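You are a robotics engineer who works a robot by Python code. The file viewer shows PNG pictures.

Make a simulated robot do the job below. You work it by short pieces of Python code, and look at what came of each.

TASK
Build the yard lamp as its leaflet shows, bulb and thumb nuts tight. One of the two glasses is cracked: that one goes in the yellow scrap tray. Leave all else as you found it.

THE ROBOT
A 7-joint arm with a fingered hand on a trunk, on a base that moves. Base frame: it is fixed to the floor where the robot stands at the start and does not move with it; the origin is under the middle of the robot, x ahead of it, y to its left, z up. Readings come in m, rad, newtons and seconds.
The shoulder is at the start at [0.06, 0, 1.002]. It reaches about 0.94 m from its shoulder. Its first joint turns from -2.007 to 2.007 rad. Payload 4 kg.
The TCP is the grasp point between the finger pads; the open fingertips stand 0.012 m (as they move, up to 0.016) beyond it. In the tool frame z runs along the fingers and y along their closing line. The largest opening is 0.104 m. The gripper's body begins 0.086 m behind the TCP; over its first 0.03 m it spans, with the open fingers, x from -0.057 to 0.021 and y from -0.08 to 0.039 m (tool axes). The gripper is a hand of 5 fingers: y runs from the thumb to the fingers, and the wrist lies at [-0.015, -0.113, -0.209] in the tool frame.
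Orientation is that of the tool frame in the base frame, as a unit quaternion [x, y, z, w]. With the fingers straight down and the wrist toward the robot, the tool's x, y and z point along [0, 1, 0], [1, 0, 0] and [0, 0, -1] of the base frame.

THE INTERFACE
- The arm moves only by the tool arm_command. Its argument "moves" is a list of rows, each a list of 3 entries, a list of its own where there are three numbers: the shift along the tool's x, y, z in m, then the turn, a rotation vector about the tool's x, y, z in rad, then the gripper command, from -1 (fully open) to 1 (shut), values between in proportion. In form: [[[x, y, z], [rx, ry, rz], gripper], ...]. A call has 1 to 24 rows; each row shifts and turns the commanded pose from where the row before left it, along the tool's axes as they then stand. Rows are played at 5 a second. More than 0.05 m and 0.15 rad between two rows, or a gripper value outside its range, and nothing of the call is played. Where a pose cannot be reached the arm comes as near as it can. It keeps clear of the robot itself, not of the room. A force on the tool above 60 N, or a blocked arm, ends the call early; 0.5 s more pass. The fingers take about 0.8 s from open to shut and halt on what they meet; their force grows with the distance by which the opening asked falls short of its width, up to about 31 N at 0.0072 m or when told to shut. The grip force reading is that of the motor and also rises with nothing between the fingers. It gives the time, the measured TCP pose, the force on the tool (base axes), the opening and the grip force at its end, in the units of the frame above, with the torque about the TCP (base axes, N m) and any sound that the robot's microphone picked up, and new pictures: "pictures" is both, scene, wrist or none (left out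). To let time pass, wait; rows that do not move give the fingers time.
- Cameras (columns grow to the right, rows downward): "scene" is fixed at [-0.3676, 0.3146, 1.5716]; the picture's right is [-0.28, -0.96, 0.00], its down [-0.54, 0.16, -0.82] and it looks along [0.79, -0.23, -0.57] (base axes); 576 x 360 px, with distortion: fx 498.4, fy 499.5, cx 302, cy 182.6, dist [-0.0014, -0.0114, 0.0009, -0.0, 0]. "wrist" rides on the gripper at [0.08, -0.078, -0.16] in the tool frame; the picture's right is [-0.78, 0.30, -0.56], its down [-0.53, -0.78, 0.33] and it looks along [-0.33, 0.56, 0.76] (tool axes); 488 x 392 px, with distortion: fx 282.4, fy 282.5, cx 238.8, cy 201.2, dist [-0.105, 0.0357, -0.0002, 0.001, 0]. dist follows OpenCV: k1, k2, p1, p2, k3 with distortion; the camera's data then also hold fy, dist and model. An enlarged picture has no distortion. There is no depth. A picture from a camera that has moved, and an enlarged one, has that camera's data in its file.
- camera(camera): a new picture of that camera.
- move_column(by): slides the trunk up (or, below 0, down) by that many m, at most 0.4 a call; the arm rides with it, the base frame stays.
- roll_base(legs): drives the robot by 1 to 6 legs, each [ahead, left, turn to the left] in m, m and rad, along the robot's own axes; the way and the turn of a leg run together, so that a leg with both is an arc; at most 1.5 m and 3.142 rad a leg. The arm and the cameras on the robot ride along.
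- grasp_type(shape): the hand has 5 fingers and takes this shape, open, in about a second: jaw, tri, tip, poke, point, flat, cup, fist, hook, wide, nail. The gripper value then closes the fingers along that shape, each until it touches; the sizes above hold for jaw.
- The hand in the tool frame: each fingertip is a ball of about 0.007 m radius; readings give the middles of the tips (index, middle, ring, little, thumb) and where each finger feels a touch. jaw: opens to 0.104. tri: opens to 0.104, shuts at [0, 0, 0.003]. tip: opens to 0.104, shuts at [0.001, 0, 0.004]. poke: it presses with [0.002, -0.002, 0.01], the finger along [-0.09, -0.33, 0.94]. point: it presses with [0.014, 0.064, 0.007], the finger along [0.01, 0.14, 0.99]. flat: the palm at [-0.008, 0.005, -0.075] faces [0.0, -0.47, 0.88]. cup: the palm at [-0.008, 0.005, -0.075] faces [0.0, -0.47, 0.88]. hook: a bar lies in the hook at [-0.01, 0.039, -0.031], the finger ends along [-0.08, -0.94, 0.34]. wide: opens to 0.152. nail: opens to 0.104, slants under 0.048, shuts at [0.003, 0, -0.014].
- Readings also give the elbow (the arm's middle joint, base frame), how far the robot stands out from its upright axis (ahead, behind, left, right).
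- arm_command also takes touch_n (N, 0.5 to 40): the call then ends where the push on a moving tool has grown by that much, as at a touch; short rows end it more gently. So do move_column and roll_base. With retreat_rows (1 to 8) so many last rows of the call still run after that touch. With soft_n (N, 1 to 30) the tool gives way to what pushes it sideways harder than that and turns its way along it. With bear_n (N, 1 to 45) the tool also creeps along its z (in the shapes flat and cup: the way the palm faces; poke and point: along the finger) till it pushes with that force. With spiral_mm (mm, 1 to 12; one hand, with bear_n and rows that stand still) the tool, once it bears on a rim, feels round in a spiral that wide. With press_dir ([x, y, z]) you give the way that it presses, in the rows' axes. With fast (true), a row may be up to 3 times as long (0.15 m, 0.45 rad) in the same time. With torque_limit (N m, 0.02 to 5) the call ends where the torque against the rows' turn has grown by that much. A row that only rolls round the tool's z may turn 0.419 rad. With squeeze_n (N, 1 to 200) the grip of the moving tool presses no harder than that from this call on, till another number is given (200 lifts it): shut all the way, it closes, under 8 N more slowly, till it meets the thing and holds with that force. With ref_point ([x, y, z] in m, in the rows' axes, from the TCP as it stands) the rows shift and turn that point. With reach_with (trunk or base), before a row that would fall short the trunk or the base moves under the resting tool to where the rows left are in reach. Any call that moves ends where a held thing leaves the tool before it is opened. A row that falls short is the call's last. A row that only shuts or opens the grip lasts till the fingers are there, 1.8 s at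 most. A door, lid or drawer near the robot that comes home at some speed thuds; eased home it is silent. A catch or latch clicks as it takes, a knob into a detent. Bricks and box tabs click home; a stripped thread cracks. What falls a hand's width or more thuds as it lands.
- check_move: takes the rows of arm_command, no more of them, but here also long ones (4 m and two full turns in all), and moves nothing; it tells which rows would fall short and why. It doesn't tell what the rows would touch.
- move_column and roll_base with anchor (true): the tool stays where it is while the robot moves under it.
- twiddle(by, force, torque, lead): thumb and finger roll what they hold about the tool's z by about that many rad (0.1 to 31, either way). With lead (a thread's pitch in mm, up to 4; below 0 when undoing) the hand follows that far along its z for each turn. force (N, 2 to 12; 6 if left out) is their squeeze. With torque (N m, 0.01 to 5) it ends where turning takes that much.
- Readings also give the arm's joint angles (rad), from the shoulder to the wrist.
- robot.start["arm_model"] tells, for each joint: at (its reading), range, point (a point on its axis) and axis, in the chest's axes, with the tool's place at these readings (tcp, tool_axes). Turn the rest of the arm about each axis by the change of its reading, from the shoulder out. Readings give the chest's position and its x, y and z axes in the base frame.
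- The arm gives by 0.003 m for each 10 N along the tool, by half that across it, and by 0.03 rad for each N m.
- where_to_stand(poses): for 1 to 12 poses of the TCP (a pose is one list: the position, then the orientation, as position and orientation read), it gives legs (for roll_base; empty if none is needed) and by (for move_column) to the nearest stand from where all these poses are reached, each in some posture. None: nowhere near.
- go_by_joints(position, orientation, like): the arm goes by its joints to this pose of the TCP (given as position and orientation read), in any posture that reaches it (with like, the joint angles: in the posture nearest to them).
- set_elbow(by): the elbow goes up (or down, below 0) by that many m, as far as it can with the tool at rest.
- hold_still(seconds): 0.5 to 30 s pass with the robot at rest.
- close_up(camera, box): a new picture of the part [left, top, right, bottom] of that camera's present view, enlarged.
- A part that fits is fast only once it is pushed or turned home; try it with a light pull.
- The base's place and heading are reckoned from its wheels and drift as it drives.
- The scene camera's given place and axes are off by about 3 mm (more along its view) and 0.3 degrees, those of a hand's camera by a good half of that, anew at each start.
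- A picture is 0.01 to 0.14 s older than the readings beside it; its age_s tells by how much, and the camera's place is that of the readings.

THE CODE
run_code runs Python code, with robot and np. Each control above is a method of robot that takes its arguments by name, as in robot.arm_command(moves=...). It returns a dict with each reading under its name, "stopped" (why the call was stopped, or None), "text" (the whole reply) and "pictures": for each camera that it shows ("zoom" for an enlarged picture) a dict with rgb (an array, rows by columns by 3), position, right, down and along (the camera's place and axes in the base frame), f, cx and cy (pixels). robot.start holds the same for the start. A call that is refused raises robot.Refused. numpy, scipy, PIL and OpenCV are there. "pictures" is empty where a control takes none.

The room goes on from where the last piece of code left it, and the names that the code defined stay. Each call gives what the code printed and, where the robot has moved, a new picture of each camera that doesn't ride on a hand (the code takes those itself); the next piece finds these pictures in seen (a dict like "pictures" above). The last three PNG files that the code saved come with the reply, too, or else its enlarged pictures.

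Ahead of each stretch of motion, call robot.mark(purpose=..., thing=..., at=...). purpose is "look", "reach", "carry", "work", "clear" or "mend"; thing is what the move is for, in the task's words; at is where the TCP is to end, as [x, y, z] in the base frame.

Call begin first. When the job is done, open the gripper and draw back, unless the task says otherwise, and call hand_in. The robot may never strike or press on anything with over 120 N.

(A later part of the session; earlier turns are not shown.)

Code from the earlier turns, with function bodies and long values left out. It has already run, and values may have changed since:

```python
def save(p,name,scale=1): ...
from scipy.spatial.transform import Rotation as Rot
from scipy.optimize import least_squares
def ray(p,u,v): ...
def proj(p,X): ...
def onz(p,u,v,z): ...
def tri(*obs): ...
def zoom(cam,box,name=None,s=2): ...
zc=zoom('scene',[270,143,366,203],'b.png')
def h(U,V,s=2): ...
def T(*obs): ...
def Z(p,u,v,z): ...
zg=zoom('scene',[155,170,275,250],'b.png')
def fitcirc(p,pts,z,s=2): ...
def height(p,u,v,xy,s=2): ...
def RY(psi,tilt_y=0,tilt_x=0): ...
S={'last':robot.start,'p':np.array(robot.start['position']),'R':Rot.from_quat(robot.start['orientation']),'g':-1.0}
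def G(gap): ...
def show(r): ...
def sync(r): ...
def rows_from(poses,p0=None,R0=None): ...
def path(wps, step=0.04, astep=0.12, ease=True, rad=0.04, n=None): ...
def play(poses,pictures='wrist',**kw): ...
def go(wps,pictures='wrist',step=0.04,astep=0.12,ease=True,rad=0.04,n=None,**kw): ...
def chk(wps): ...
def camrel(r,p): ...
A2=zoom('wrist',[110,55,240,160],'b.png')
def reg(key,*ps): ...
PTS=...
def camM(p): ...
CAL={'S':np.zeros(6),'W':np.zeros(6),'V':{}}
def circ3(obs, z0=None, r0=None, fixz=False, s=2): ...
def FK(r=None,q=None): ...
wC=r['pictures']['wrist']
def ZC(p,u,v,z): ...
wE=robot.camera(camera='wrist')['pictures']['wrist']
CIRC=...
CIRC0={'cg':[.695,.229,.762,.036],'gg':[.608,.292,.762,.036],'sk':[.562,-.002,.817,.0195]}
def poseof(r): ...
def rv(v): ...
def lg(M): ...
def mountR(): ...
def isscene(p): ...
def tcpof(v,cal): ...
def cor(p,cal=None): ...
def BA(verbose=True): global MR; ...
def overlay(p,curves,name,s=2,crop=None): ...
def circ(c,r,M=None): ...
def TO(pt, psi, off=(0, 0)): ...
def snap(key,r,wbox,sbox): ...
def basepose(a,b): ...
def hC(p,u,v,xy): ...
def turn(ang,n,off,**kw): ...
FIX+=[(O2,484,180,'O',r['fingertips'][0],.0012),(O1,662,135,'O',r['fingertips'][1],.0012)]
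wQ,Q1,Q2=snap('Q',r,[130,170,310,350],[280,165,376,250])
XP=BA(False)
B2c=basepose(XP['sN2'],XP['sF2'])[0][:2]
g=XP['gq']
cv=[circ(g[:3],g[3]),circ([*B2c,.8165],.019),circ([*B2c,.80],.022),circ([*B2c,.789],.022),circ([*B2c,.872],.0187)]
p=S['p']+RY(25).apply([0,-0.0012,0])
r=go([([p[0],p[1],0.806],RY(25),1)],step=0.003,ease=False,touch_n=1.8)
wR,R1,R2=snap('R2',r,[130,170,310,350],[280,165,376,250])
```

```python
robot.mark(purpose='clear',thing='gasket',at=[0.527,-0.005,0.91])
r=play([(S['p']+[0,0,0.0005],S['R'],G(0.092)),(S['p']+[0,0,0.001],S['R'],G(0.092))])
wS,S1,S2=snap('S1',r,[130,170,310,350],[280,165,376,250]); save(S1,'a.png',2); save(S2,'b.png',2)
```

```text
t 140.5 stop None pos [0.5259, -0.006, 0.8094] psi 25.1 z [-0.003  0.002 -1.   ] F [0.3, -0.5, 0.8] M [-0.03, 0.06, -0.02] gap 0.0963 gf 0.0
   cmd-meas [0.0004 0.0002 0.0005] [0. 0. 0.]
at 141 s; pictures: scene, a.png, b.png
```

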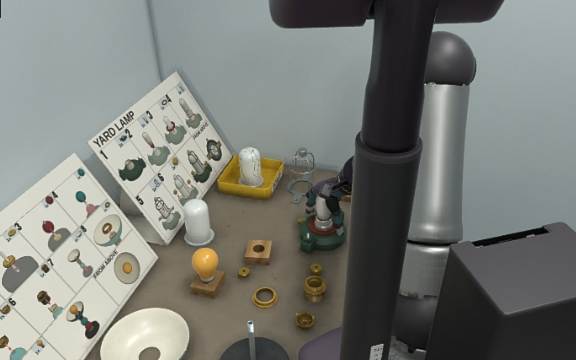

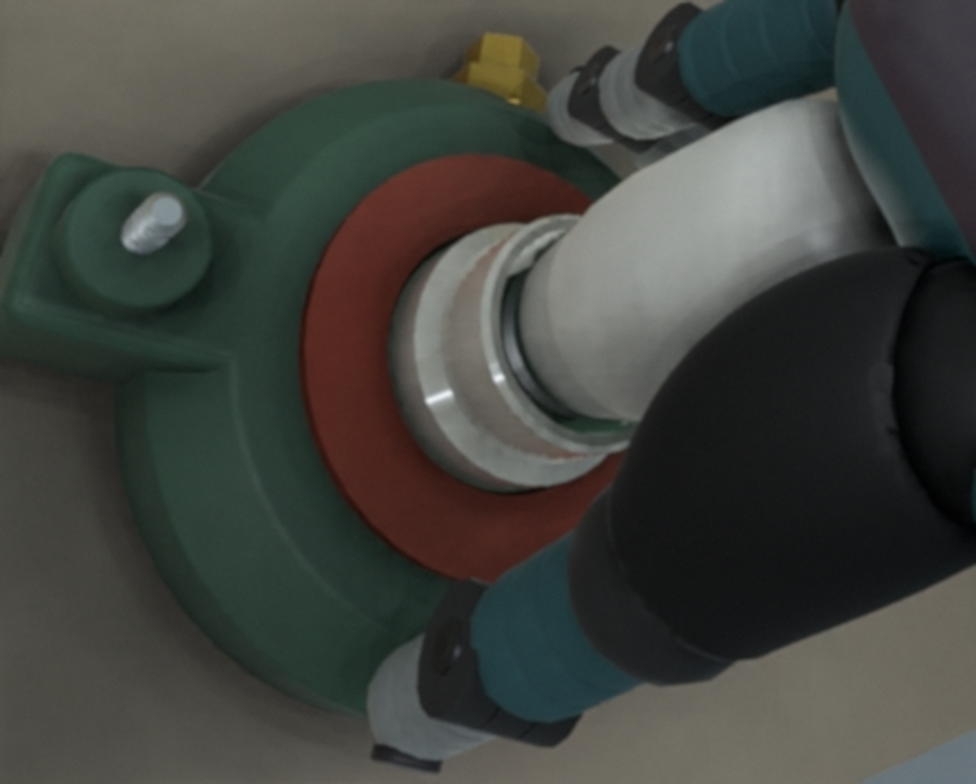

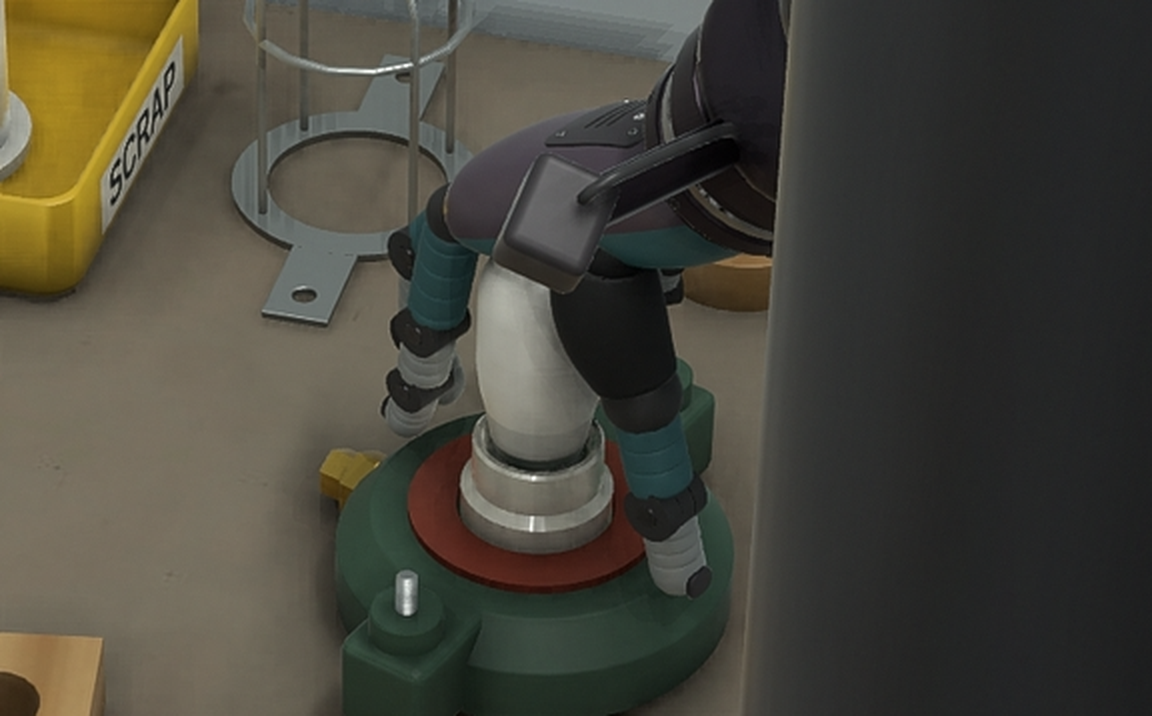

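```python
def TC(*obs): return tri(*[(cor(p),)+h(u,v) for p,u,v in obs])
x6=TC((wC,462,64),(wE,515,47),(zg,58,28)); print(x6)
nl=np.array([0.52,0.854]); print('leaflet offset',nl@x6[0][:2],'at z',x6[0][2],'; ',nl@XP['lf'][:2],'at',XP['lf'][2],'; glass',nl@XP['gg'][:2])
GG=XP['gg'][:2]; print(GG)
t=TO(GG,38,(0,-0.001)); p=S['p'].copy()
robot.mark(purpose='reach',thing='sound glass',at=[float(t[0]),float(t[1]),0.83])
r=go([([p[0],p[1],0.925],RY(25),G(0.092)),([*t,0.925],RY(38),G(0.082)),([*t,0.83],RY(38),G(0.08))],step=0.038,rad=0.035)
print(r['fingertips'])
wT,T1,T2=snap('T',r,[130,170,310,350],[155,165,265,255])
cv=[circ(XP['gg'][:3],.036),circ([*GG,.84],.0285)]; overlay(T1,cv,'a.png'); overlay(T2,cv,'b.png')
```

```text
(array([0.7197, 0.3678, 0.8845]), [0.0011, 0.0065, 0.0055])
leaflet offset 0.6883155992749315 at z 0.8845200527630045 ;  0.6241502173703617 at 0.7730969000018205 ; glass 0.5635345202528625
[0.606  0.2909]
t 144.2 stop None pos [0.6071, 0.2929, 0.8296] psi 37.8 z [ 0.004 -0.002 -1.   ] F [1.5, -0.9, 2.1] M [-0.02, -0.03, 0.01] gap 0.0829 gf 0.0
   cmd-meas [-0.0003 -0.0014  0.0004] [0.002 0.004 0.004]
[[0.0091, 0.0466, 0.0037], [-0.0096, 0.0471, 0.0037], [-0.0247, -0.0069, -0.0552], [-0.0356, -0.0077, -0.061], [-0.0003, -0.0491, 0.0037]]
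at 144 s; pictures: scene, a.png, b.png
```

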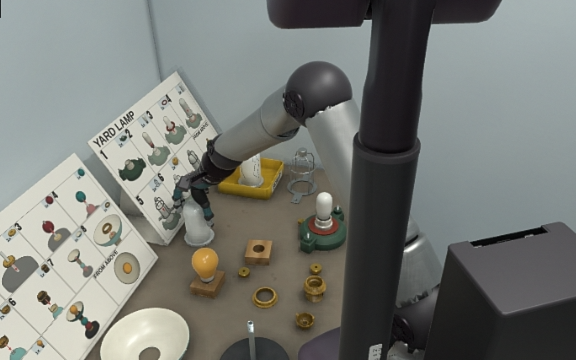

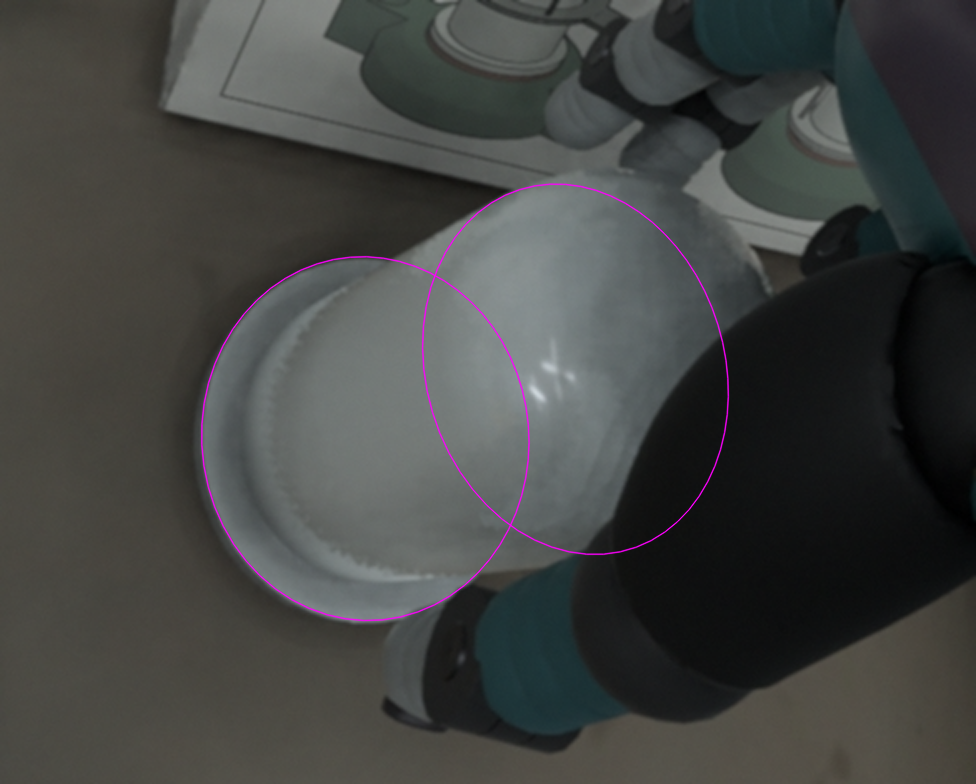

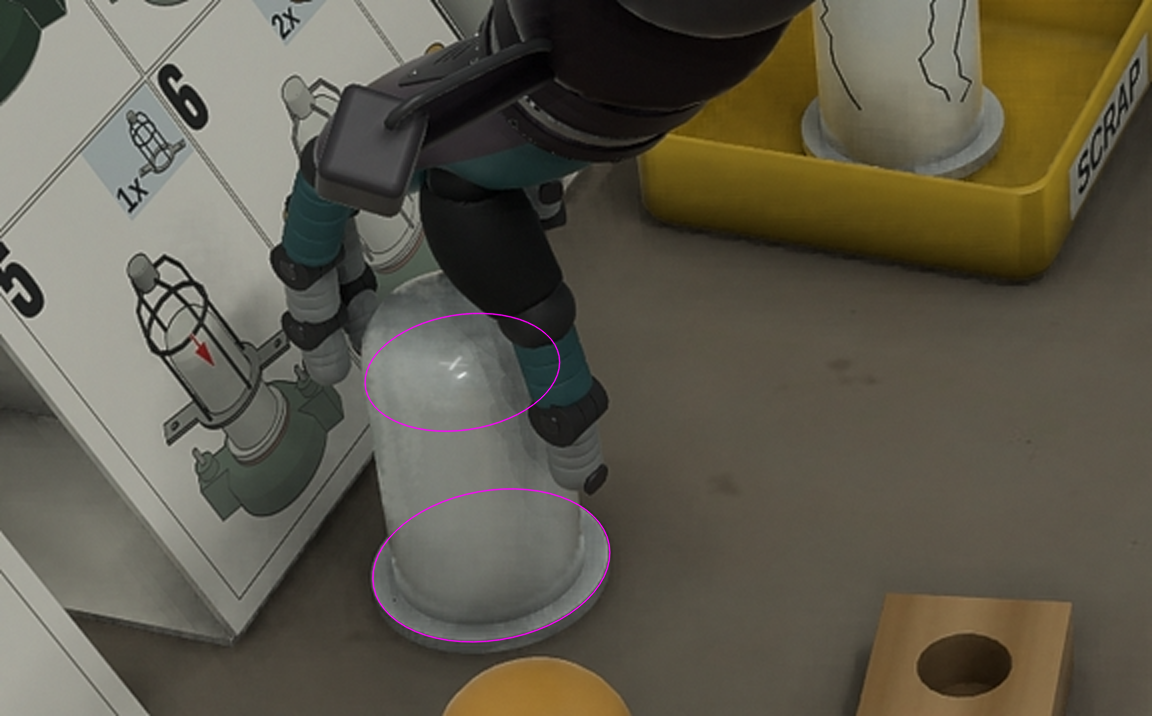

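```python
print(r.get('touch'))
r=play([(S['p'],S['R'],1.0)],squeeze_n=10,pictures=None); print(r['fingertips'],r.get('touch'))
def tcentre(r,rad):
    P=np.array([t[:2] for t in r['touch'] if t is not None])
    s=least_squares(lambda c: np.r_[np.linalg.norm(P-c,axis=1)-rad,0.05*c[0]],[0,0]); return s.x
assert r['finger_gap']>0.04
off=tcentre(r,0.0285); print(off)
t=TO(B2c,30,off); p=S['p'].copy()
robot.mark(purpose='carry',thing='sound glass',at=[float(t[0]),float(t[1]),0.863])
r=go([([p[0],p[1],0.90],RY(38),1),([0.575,0.17,0.985],RY(34),1),([*t,0.985],RY(30),1),([*t,0.962],RY(30),1)],step=0.032,rad=0.03)
print(r['fingertips'],r.get('touch'))
wU,U1,U2=snap('U',r,[60,170,290,350],[275,140,375,245]); save(U1,'a.png',2); save(U2,'b.png',2)
```

```text
[None, None, [-0.0231, 0.0014, -0.0321], None, None]
t 146.4 stop None pos [0.6068, 0.2917, 0.8277] psi 37.8 z [ 0.002 -0.001 -1.   ] F [-0.4, 0.3, 0.1] M [0.01, 0.02, 0.0] gap 0.0502 gf 10.4
   cmd-meas [ 0.     -0.0002  0.0023] [0.001 0.002 0.004]
[[0.0092, 0.0293, 0.004], [-0.0093, 0.0299, 0.0043], [-0.0247, -0.0076, -0.0601], [-0.036, -0.008, -0.0645], [0.0003, -0.037, 0.0034]] [[0.0066, 0.0251, 0.0037], [-0.0071, 0.0244, 0.003], None, None, [0.0001, -0.0321, 0.003]]
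[ 0.0009 -0.0031]
t 150.2 stop None pos [0.5313, -0.0029, 0.9596] psi 29.8 z [ 0.  0. -1.] F [0.3, 0.1, -2.1] M [-0.01, -0.03, 0.0] gap 0.0489 gf 9.9
   cmd-meas [ 0.0011 -0.0005  0.0024] [0.    0.    0.003]
[[0.0092, 0.0293, 0.004], [-0.0089, 0.0274, 0.0054], [-0.0248, -0.0044, -0.0654], [-0.0371, -0.0043, -0.0693], [0.0004, -0.038, 0.003]] [[0.007, 0.0233, 0.0046], [-0.0071, 0.0242, 0.0031], None, None, [0.0001, -0.032, 0.0028]]
at 150 s; pictures: scene, a.png, b.png
```

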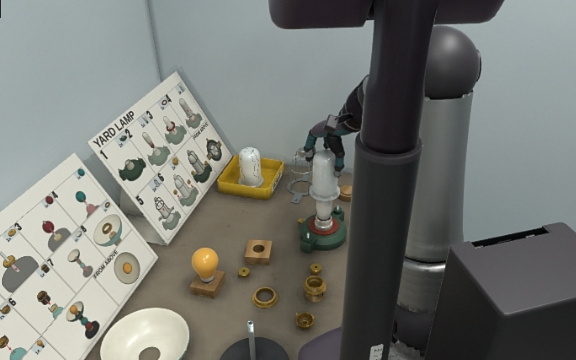

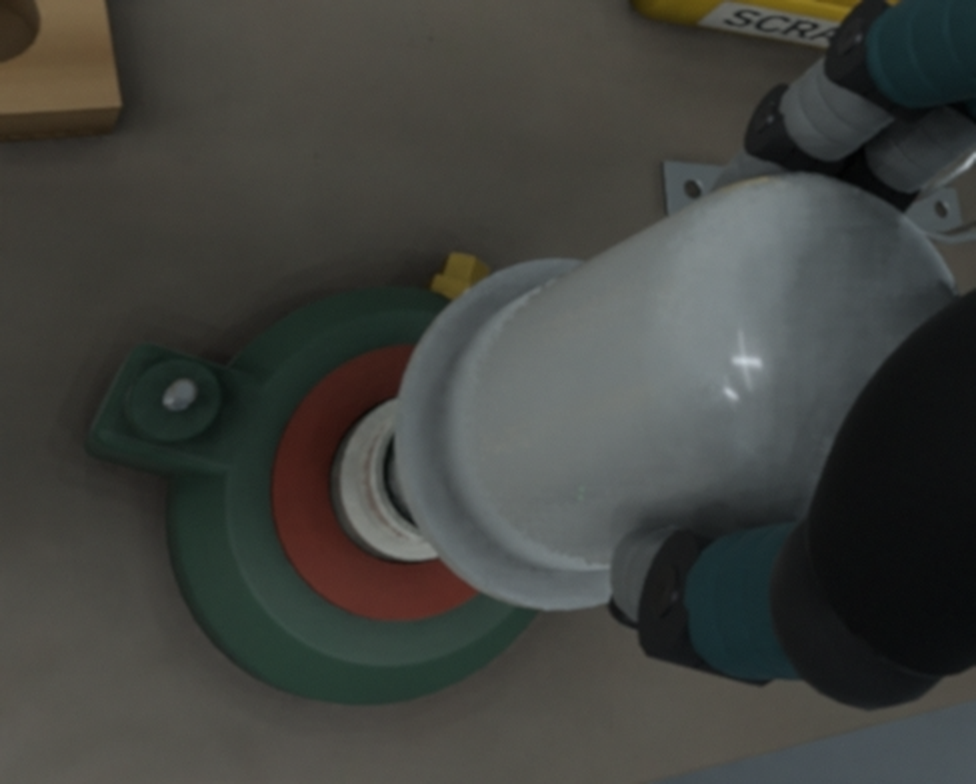

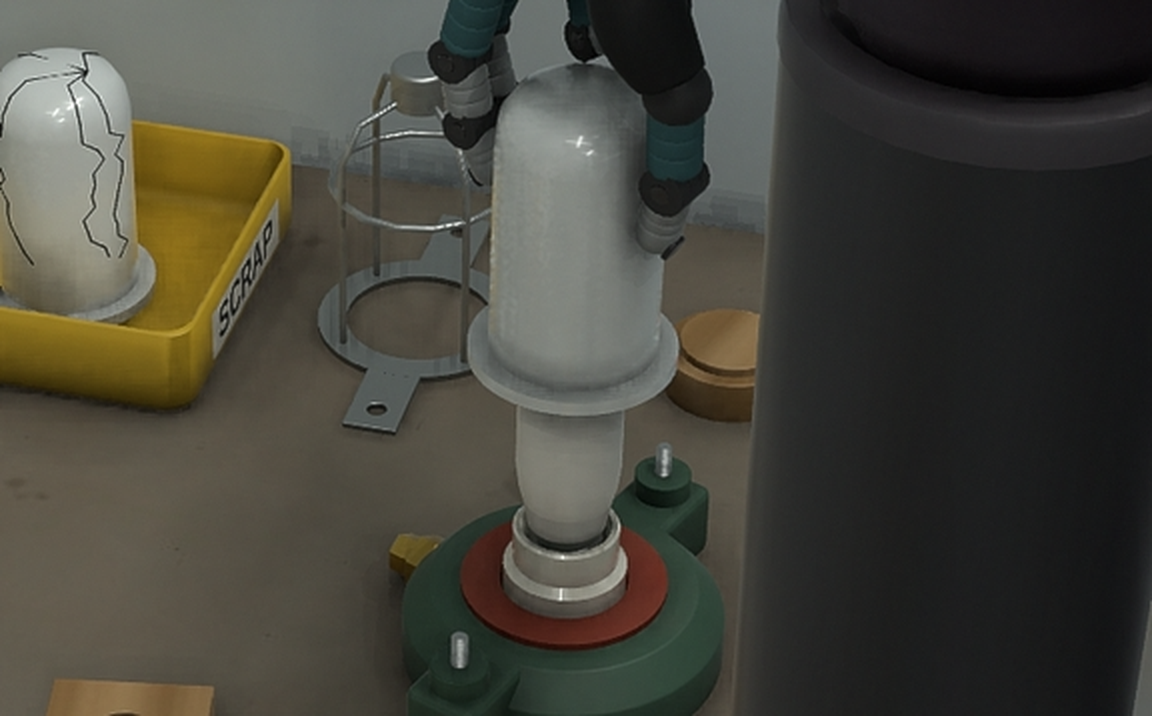

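```python
PTS['sN2']+=[(U1,182,390),(U2,459,638)]; PTS['hole']+=[(U1,695,188),(U2,377,408)]
CIRC['gu']=[(U1,[(580,261),(520,265),(450,305),(405,380),(400,450),(430,535),(490,592),(560,609),(605,601)]),(U2,[(488,306),(467,345),(490,383),(570,404),(650,386),(679,345),(663,313)])]
CIRC0['gu']=[.528,-.004,.896,.036]
CIRC['gs']=[(U1,[(410,346),(340,368),(290,425),(275,490),(300,568),(370,616),(440,615)]),(U2,[(505,523),(472,548),(461,580),(490,622),(565,643),(640,622),(668,580),(655,548),(622,524)]),(S1,[(480,155),(400,175),(335,245),(306,350),(330,470),(400,548),(460,578)])]
CIRC0['gs']=[.529,-.004,.792,.037]
XP=BA(False); print(XP['gu'],XP['gs'],XP['sN2'],XP['sF2'],CAL['V']['U'],tcpof('U',CAL)[0])
B2c=basepose(XP['sN2'],XP['sF2'])[0][:2]; print(B2c)
P,M=tcpof('U',CAL); print('grip centre',P+M@np.r_[tcentre(r,.0285),.004])
```

```text
[ 0.5279 -0.0037  0.8971  0.0358] [ 0.5282 -0.0037  0.7946  0.0368] [0.4871 0.0478 0.8115] [ 0.5709 -0.0561  0.8092] [ 0.0005  0.0002  0.0011  0.     -0.0016  0.0009] [ 0.5318 -0.0027  0.9607]
[ 0.529  -0.0041]
grip centre [ 0.5295 -0.0062  0.9567]
at 150 s; pictures: none, as the robot has not moved
```

```python
p=S['p']+[0.0008,-0.0003,0]
r=go([([p[0],p[1],0.877],RY(30),1)],step=0.014)
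print(r['fingertips'],r.get('touch'))
wV,V1,V2=snap('V',r,[60,170,290,350],[280,170,376,255]); save(V1,'a.png',2); save(V2,'b.png',2)
```

```text
t 152.6 stop None pos [0.5311, -0.0036, 0.8754] psi 29.8 z [ 0.  0. -1.] F [0.4, 0.5, -2.3] M [0.04, 0.02, 0.01] gap 0.0484 gf 10.1
   cmd-meas [ 0.0021 -0.0001  0.0016] [0.    0.    0.003]
[[0.0092, 0.0293, 0.004], [-0.0089, 0.0274, 0.0054], [-0.0248, -0.0037, -0.0648], [-0.0371, -0.0043, -0.0693], [0.0011, -0.0383, 0.0032]] [[0.0071, 0.0242, 0.0035], [-0.0072, 0.0241, 0.0038], None, None, [0.0009, -0.0324, 0.0028]]
at 153 s; pictures: scene, a.png, b.png
```

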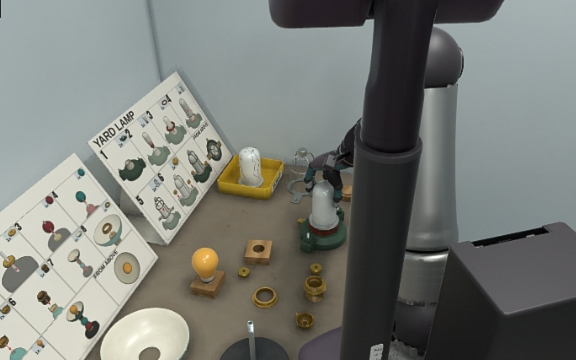

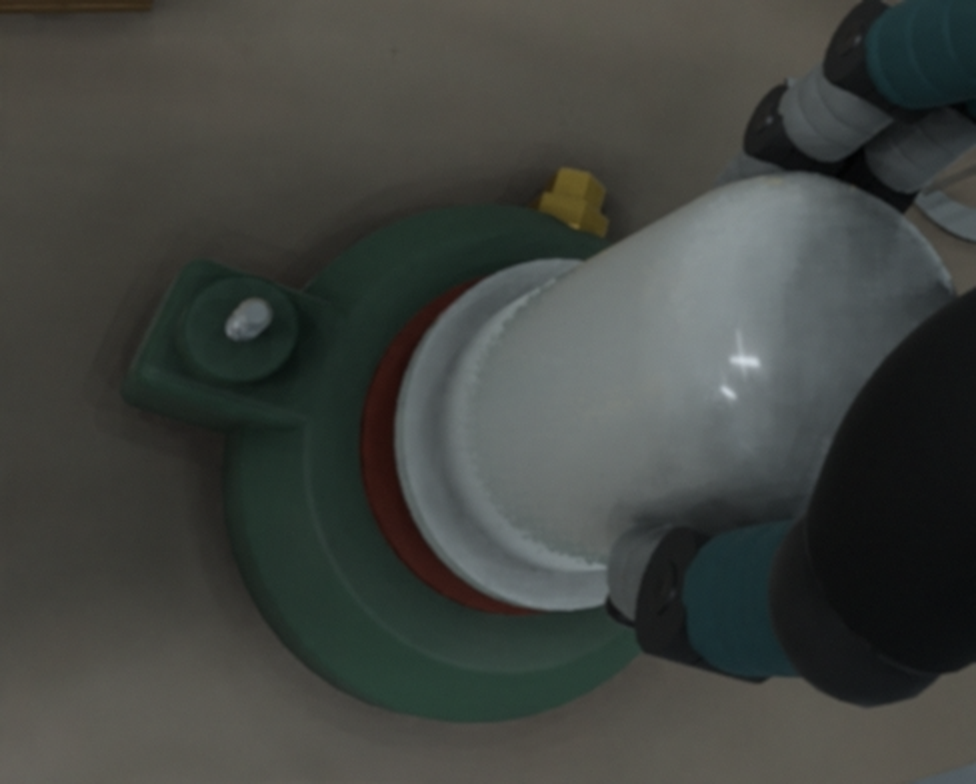

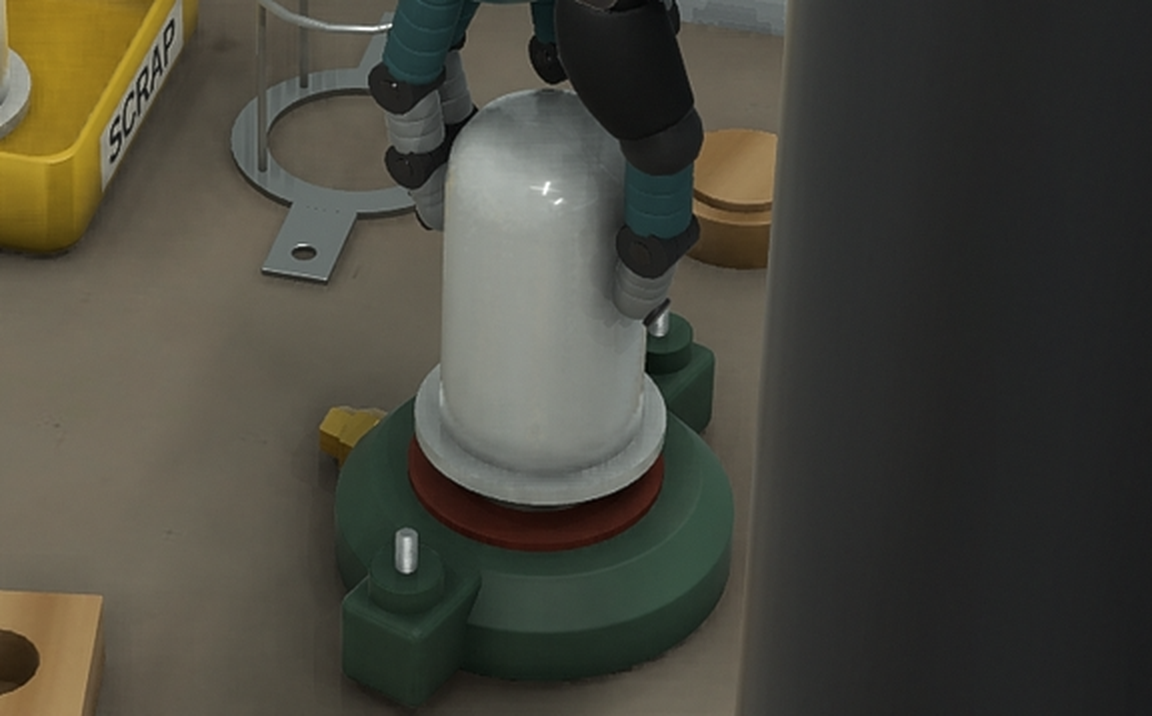

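```python
PTS['sN2']+=[(V1,255,313)]
CIRC['gv']=[(V1,[(580,260),(520,264),(450,305),(405,380),(402,450),(431,535),(490,592),(560,610),(605,602)]),(V2,[(440,364),(415,405),(445,458),(540,489),(630,462),(666,415),(647,374)])]
CIRC0['gv']=[.528,-.004,.812,.036]
CIRC['gs']+=[(V1,[(480,277),(420,312),(375,380),(365,450),(390,530),(450,592),(510,612)])]
XP=BA(False); print(XP['gv'],XP['gs'],CAL['V']['V'],tcpof('V',CAL)[0])
B2c=basepose(XP['sN2'],XP['sF2'])[0][:2]; print(B2c)
g=XP['gv']; cv=[circ(g[:3],g[3]),circ(XP['gs'][:3],XP['gs'][3])]; overlay(V1,cv,'a.png'); overlay(V2,cv,'b.png')
```

```text
[ 0.5274 -0.0043  0.8133  0.0355] [ 0.528  -0.0037  0.7947  0.0368] [ 0.0009 -0.     -0.0002  0.0004 -0.0013 -0.0001] [ 0.532  -0.0036  0.8752]
[ 0.5289 -0.0042]
at 153 s; pictures: a.png, b.png
```

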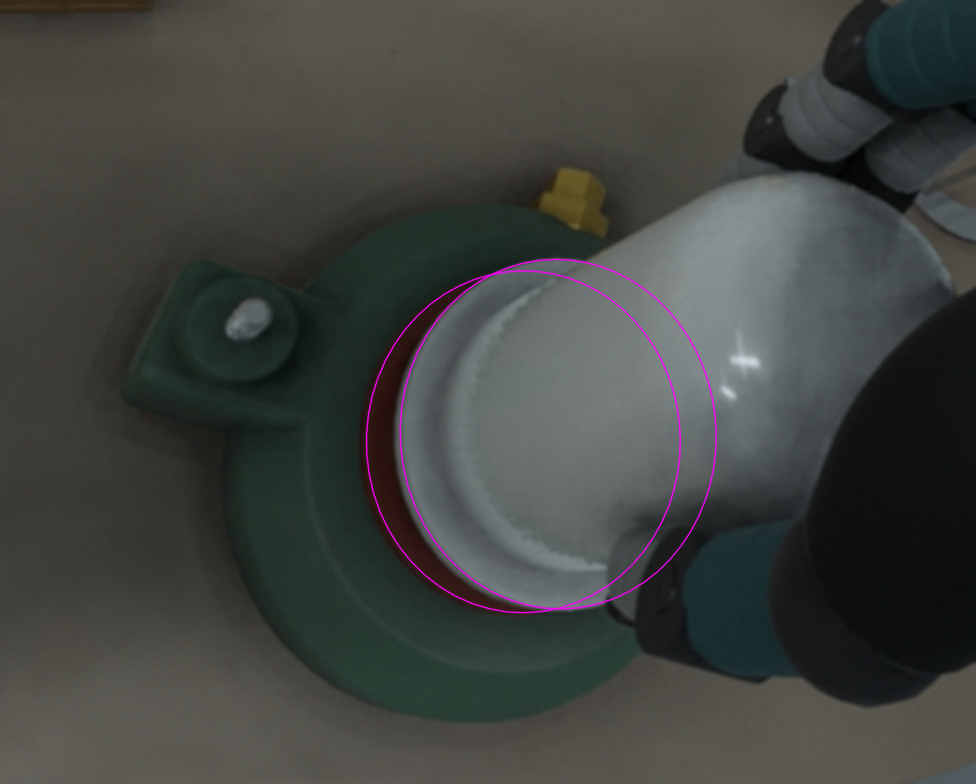

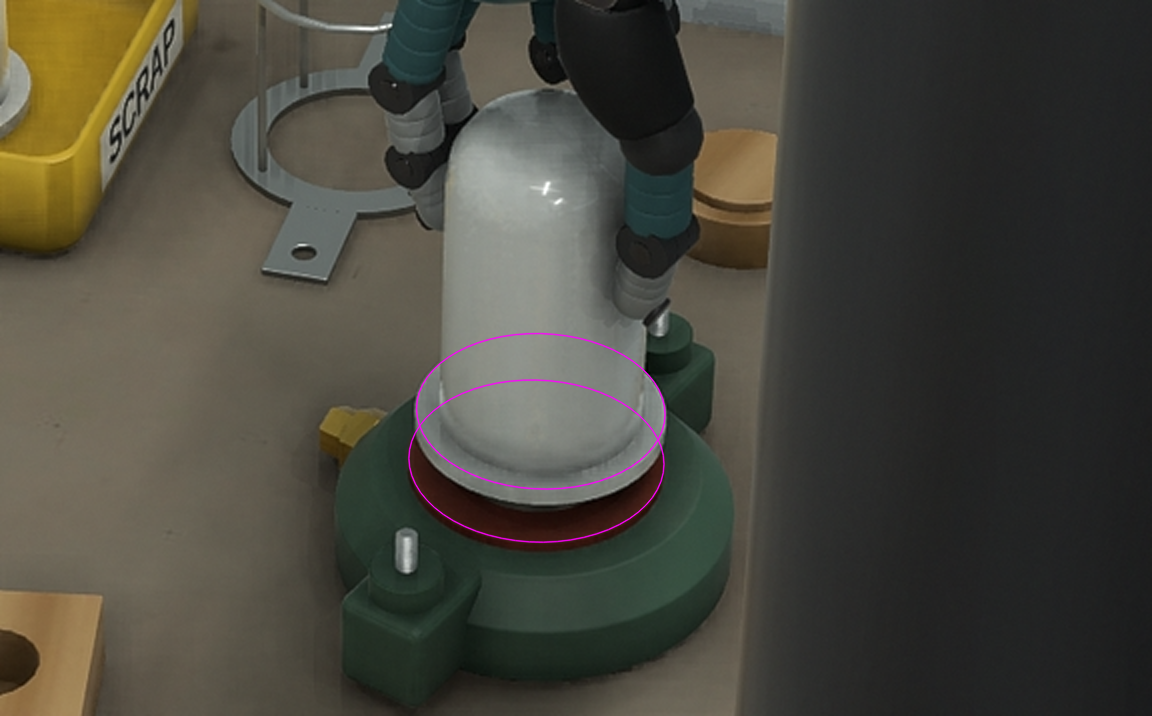

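```python
p=S['p']+[0.0012,0.0001,0]
r=go([([p[0],p[1],0.872],RY(30),1),([p[0],p[1],0.856],RY(30),1)],step=0.003,rad=0.001,ease=False,touch_n=2.5)
print(r['fingertips'],r.get('touch'))
wW,W1,W2=snap('W',r,[60,170,290,350],[280,170,376,255])
cv=[circ([*B2c,0.80],.0357)]; overlay(W1,cv,'a.png'); overlay(W2,cv,'b.png')
```

```text
t 154.6 stop stopped in row 7: the force on the tool changed by as much as was asked; the commanded pose now lies on the row's line, as far along as the tool got pos [0.534, -0.0042, 0.8635] psi 29.8 z [ 0.  0. -1.] F [-0.5, 1.2, 0.2] M [0.0, 0.01, 0.03] gap 0.0492 gf 10.0
   cmd-meas [0. 0. 0.] [0. 0. 0.]
[[0.0091, 0.0281, 0.0042], [-0.0089, 0.0274, 0.0054], [-0.0248, -0.0037, -0.0648], [-0.0371, -0.0043, -0.0693], [0.0005, -0.0378, 0.003]] [[0.0072, 0.0235, 0.0037], [-0.0074, 0.0228, 0.0049], None, None, [0.0005, -0.0321, 0.003]]
at 155 s; pictures: scene, a.png, b.png
```

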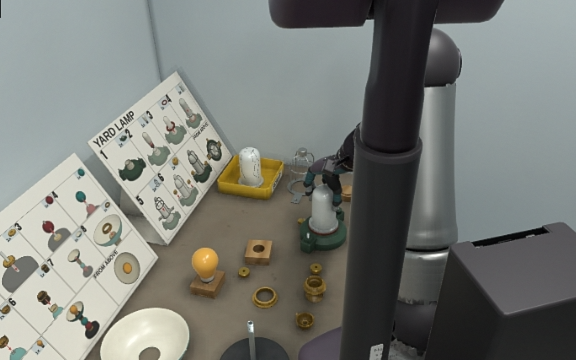

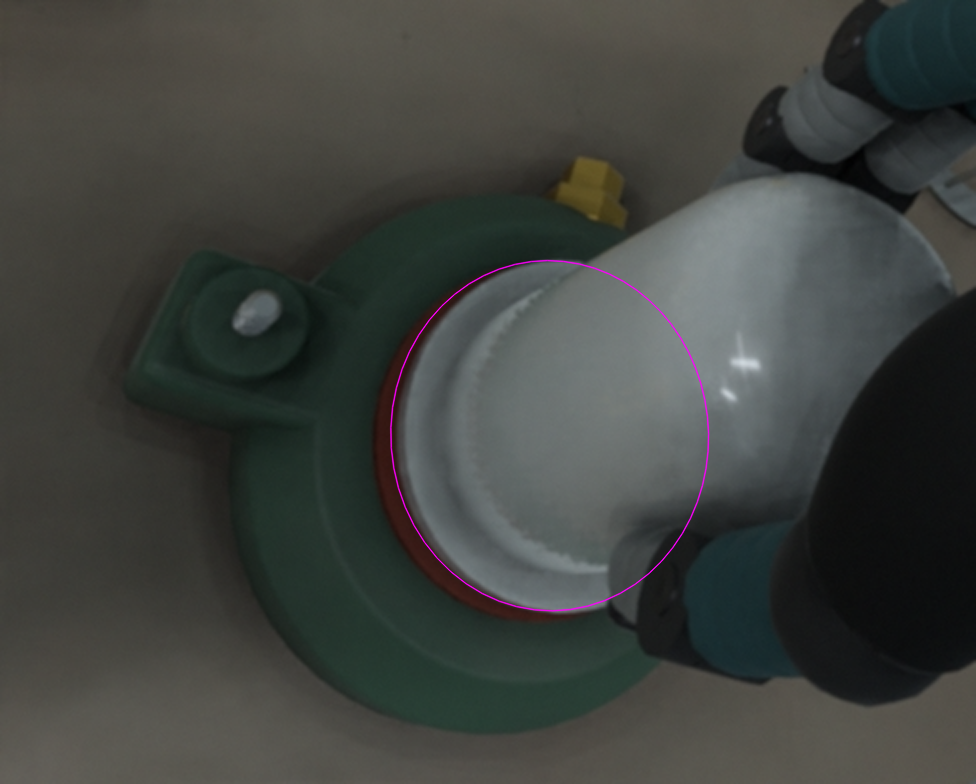

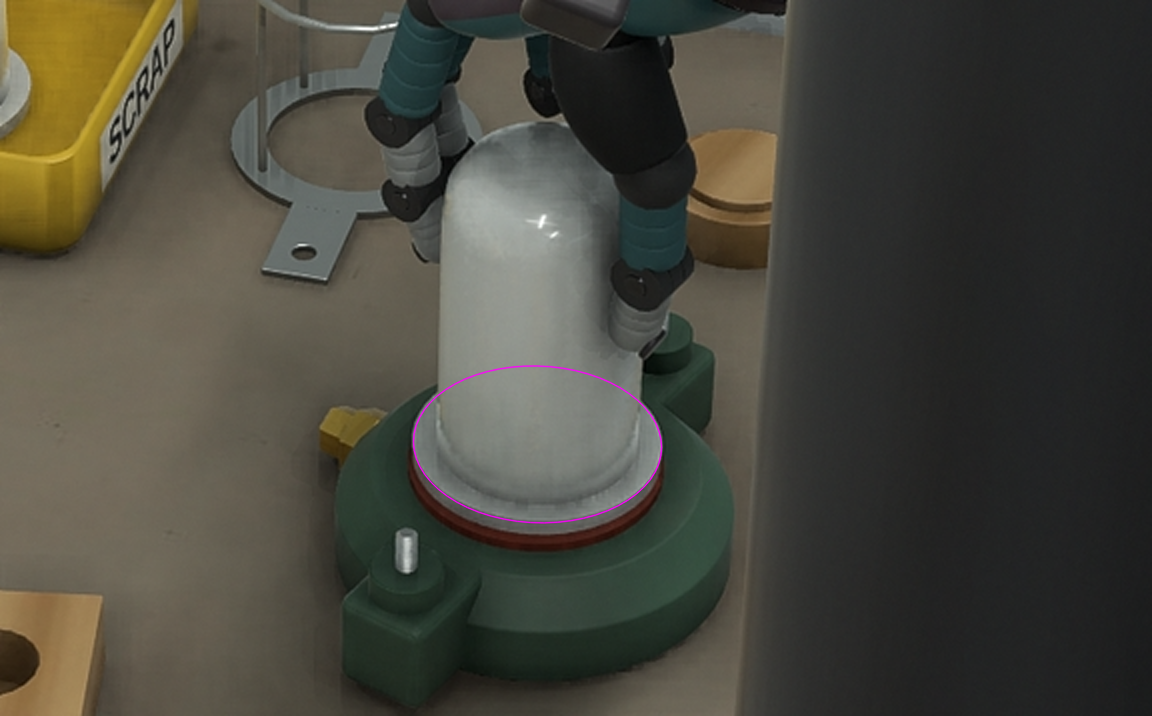

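```python
KN=XP['knob']; print(KN)
cgc=circ3([(zc,[(260,520),(300,575),(385,593),(470,572),(513,520),(470,467),(385,447),(300,467)]),(A2,[(470,427),(410,445),(381,510),(400,590),(480,655),(570,677),(635,645),(648,590)])],0.762); print(cgc)
CC=(cgc[0][:2]+KN[:2])/2
t=TO(CC,58.8,(0,-0.001)); p=S['p'].copy()
chk([([p[0],p[1],0.94],RY(30)),([*t,0.94],RY(58.8)),([*t,0.881],RY(58.8)),([*t,0.93],RY(58.8)),([0.68,-0.01,1.04],RY(50)),([*B2c,1.04],RY(38.9)),([*B2c,0.92],RY(38.9))])
robot.mark(purpose='clear',thing='sound glass',at=[float(p[0]),float(p[1]),0.94])
r=play([(S['p'],S['R'],G(0.085))],pictures=None)
robot.mark(purpose='reach',thing='cage',at=[float(t[0]),float(t[1]),0.881])
r=go([([p[0],p[1],0.945],RY(30),G(0.085)),([*t,0.94],RY(58.8),G(0.05)),([*t,0.905],RY(58.8),G(0.045))],step=0.035,rad=0.03)
print(r['fingertips'])
wX,X1,X2=snap('X',r,[90,170,310,350],[262,125,358,210]); save(X1,'a.png',2); save(X2,'b.png',2)
```

```text
[ 0.7421 -0.0128  0.8826]
(array([ 0.7426, -0.0125,  0.7613,  0.03  ]), 0.00042)
every row is in reach
fingertips at the last pose, as now bent (base frame): [[0.545, 0.021, 0.916], [0.556, 0.007, 0.916], [0.541, -0.025, 0.985], [0.548, -0.035, 0.99], [0.499, -0.027, 0.917]]
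t 156.2 stop None pos [0.5338, -0.0044, 0.8636] psi 29.8 z [ 0.  0. -1.] F [0.0, -0.1, -0.4] M [0.02, 0.02, 0.0] gap 0.0853 gf 0.1
   cmd-meas [ 0.0002  0.0002 -0.0001] [0. 0. 0.]
t 159.3 stop None pos [0.7432, -0.0115, 0.9044] psi 58.7 z [-0.001 -0.002 -1.   ] F [0.1, 0.5, 0.0] M [0.02, -0.04, 0.03] gap 0.0421 gf 0.1
   cmd-meas [-0.0003 -0.0003  0.0006] [ 0.002 -0.001  0.002]
[[0.0082, 0.0283, 0.0035], [-0.009, 0.0279, 0.0044], [-0.0251, -0.007, -0.0558], [-0.0361, -0.0071, -0.0623], [0.0008, -0.029, 0.0031]]
at 159 s; pictures: scene, a.png, b.png
```

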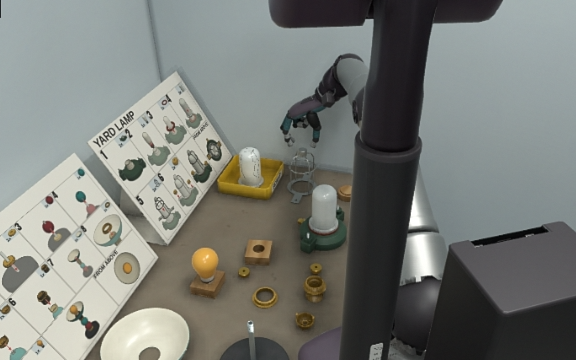

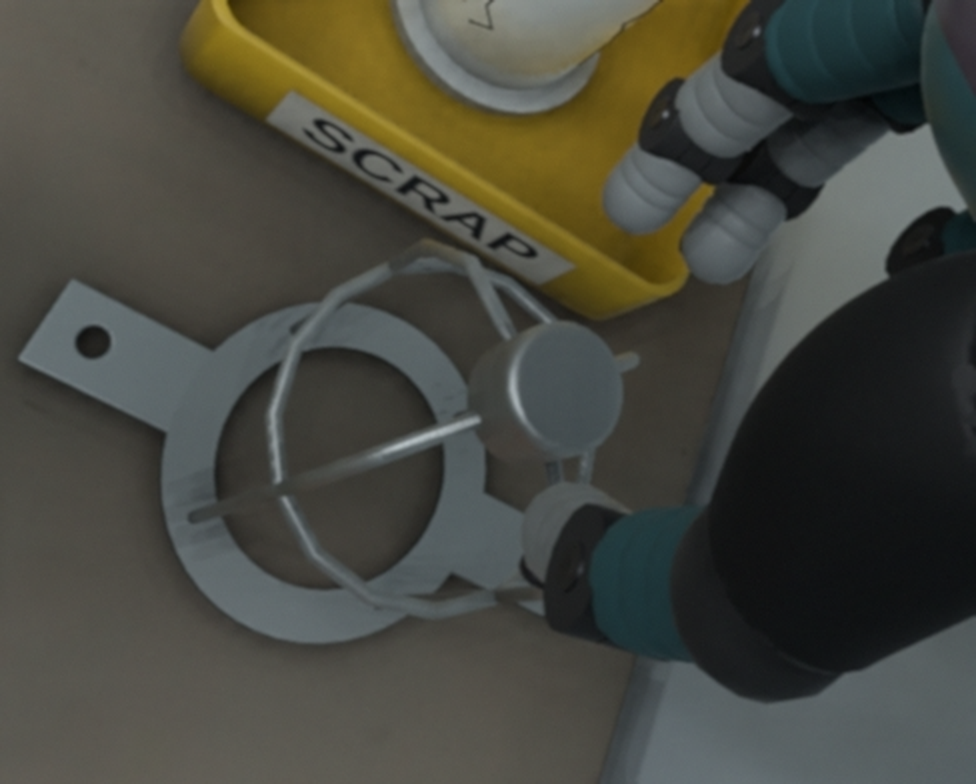

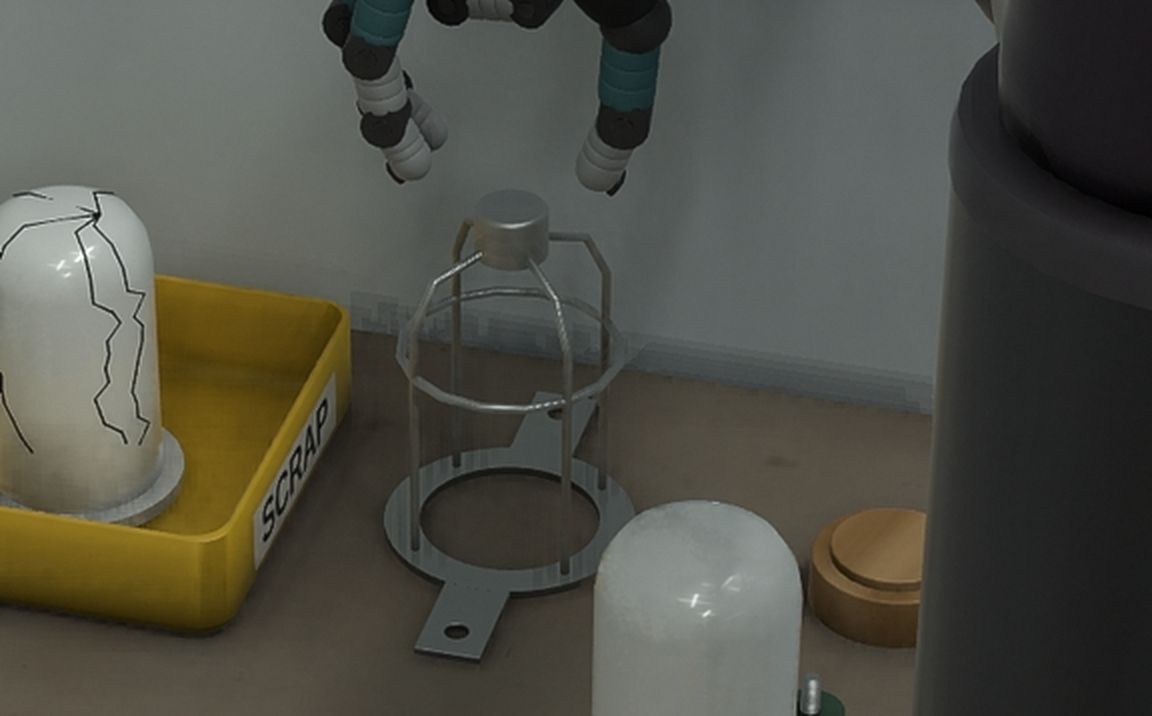

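```python
PTS['hole']+=[(X1,93,341)]; PTS['tabL']+=[(X1,71,280)]; PTS['tabR']+=[(X1,20,358)]; PTS['junc']+=[(X1,167,429)]; PTS['juncL']+=[(X1,213,351)]; PTS['knob']+=[(X1,567,387)]
CIRC['ci']=[(zc,[(260,520),(300,575),(385,593),(470,572),(513,520),(470,467),(385,447),(300,467)]),(A2,[(470,427),(410,445),(381,510),(400,590),(480,655),(570,677),(635,645),(648,590)]),(X1,[(330,347),(250,380),(217,455),(240,545),(320,590),(410,545),(443,470),(410,385)])]
CIRC0['ci']=[.7426,-.0125,.7613,.03]
FIX+=[(X2,409,160,'X',r['fingertips'][0],.0012),(X2,599,168,'X',r['fingertips'][4],.0012),(X1,637,198,'X',r['fingertips'][0],.0012),(X1,718,245,'X',r['fingertips'][1],.0012)]
XP=BA(False); print(XP['ci'],XP['knob'],XP['hole'],CAL['V']['X'],tcpof('X',CAL)[0],CAL['W'])
d=XP['ci'][:2]-XP['hole'][:2]; print(np.degrees(np.arctan2(d[1],d[0])),np.linalg.norm(d))
CC=(XP['ci'][:2]+XP['knob'][:2])/2
S['p']=tcpof('X',CAL)[0]; S['R']=Rot.from_matrix(tcpof('X',CAL)[1])
t=TO(CC,58.8,(0,-0.0005))
r=go([([*t,0.8805],RY(58.8),G(0.038))],step=0.01,pictures=None); print(r['fingertips'],r.get('touch'))
r=play([(S['p'],S['R'],1.0)],squeeze_n=10); print(r['fingertips'],r.get('touch'))
wY,Y1,Y2=snap('Y',r,[90,170,310,350],[262,125,358,210])
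cv=[circ(XP['ci'][:3],.03),circ([*CC,.8826],.012),[XP['hole']]]; overlay(Y1,cv,'a.png'); overlay(Y2,cv,'b.png')
```

```text
[ 0.742  -0.0125  0.7618  0.0298] [ 0.7421 -0.0129  0.8826] [0.6856 0.0218 0.7623] [ 0.0005  0.0001  0.     -0.0004 -0.0001  0.0001] [ 0.7437 -0.0114  0.9044] [ 0.0003  0.0005 -0.0008  0.0005 -0.0031  0.0009]
-31.242239282680774 0.06599468186151286
t 160.9 stop None pos [0.7403, -0.0126, 0.8813] psi 58.7 z [-0.001 -0.002 -1.   ] F [-0.2, -0.3, 0.3] M [-0.01, -0.01, -0.01] gap 0.0378 gf 0.1
   cmd-meas [ 0.002   0.0004 -0.0008] [ 0.002 -0.001  0.002]
[[0.0092, 0.0255, 0.0042], [-0.0087, 0.026, 0.0039], [-0.0246, -0.007, -0.0554], [-0.0361, -0.0071, -0.0623], [0.0003, -0.0255, 0.0031]] None
t 162.7 stop None pos [0.7403, -0.0126, 0.8811] psi 58.7 z [ 0.  0. -1.] F [0.6, 0.2, 0.2] M [0.01, -0.03, 0.02] gap 0.0167 gf 9.8
   cmd-meas [ 0.002   0.0004 -0.0006] [ 0.    -0.     0.002]
[[0.0089, 0.0125, 0.0038], [-0.0078, 0.0143, 0.0034], [-0.0253, -0.0072, -0.0612], [-0.0362, -0.0085, -0.0671], [0.0003, -0.0181, 0.0034]] [[0.0067, 0.0084, 0.004], [-0.0063, 0.0089, 0.0029], None, None, [-0.0009, -0.0125, 0.0024]]
at 163 s; pictures: scene, a.png, b.png
```

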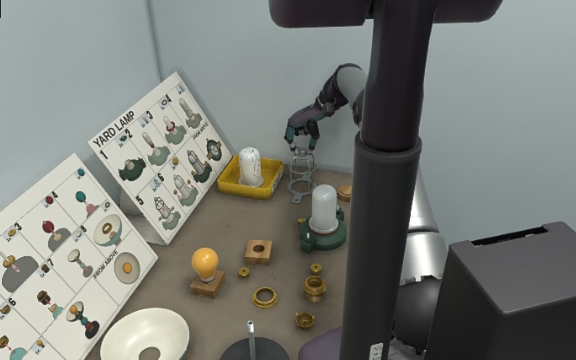

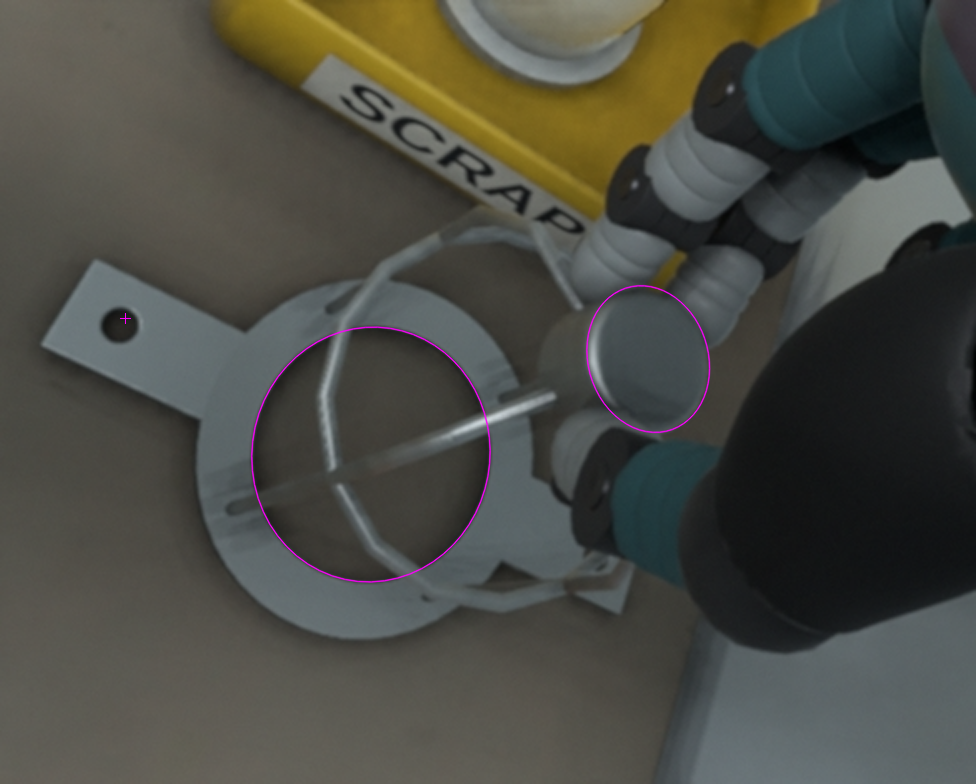

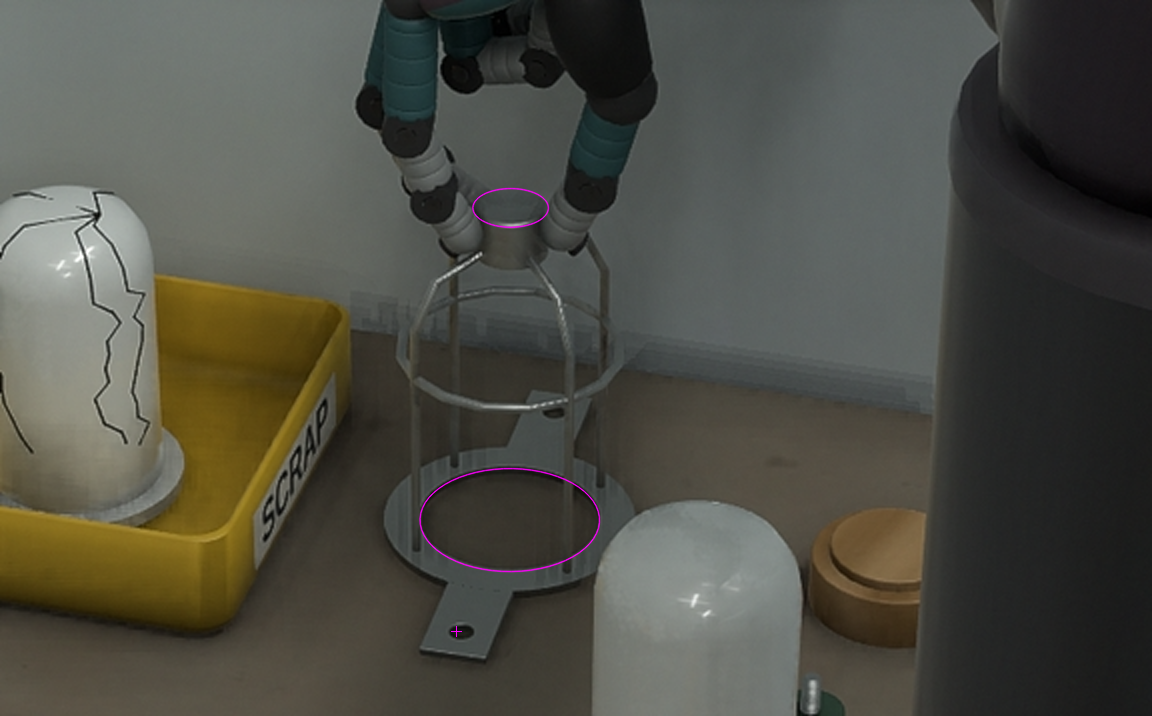

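```python
psi=58.8-19.9-1.3
t=TO(B2c,psi,(0,-0.001)); p=S['p'].copy()
robot.mark(purpose='carry',thing='cage',at=[float(t[0]),float(t[1]),0.921])
r=go([([p[0]-0.002,p[1],0.95],RY(58.8),1),([0.675,-0.01,1.045],RY(50),1),([*t,1.045],RY(psi),1),([*t,1.025],RY(psi),1)],step=0.026,rad=0.03)
print(r['fingertips'],r.get('touch'))
wZ,Z1,Z2=snap('Z',r,[80,200,280,350],[280,150,376,250]); save(Z1,'a.png',2); save(Z2,'b.png',2)
```

```text
t 166.4 stop None pos [0.5287, -0.0032, 1.0241] psi 38.0 z [ 0.001  0.002 -1.   ] F [-0.3, -0.5, -1.6] M [0.03, 0.01, 0.0] gap 0.0165 gf 10.4
   cmd-meas [ 0.001  -0.0004  0.0009] [-0.002  0.001 -0.008]
[[0.0089, 0.0125, 0.0038], [-0.0084, 0.0131, 0.003], [-0.0249, -0.0043, -0.0658], [-0.0372, -0.0057, -0.0703], [0.0003, -0.0181, 0.0034]] [[0.0054, 0.0085, 0.0037], [-0.0066, 0.0088, 0.0035], None, None, [-0.0013, -0.0123, 0.0029]]
at 166 s; pictures: scene, a.png, b.png
```

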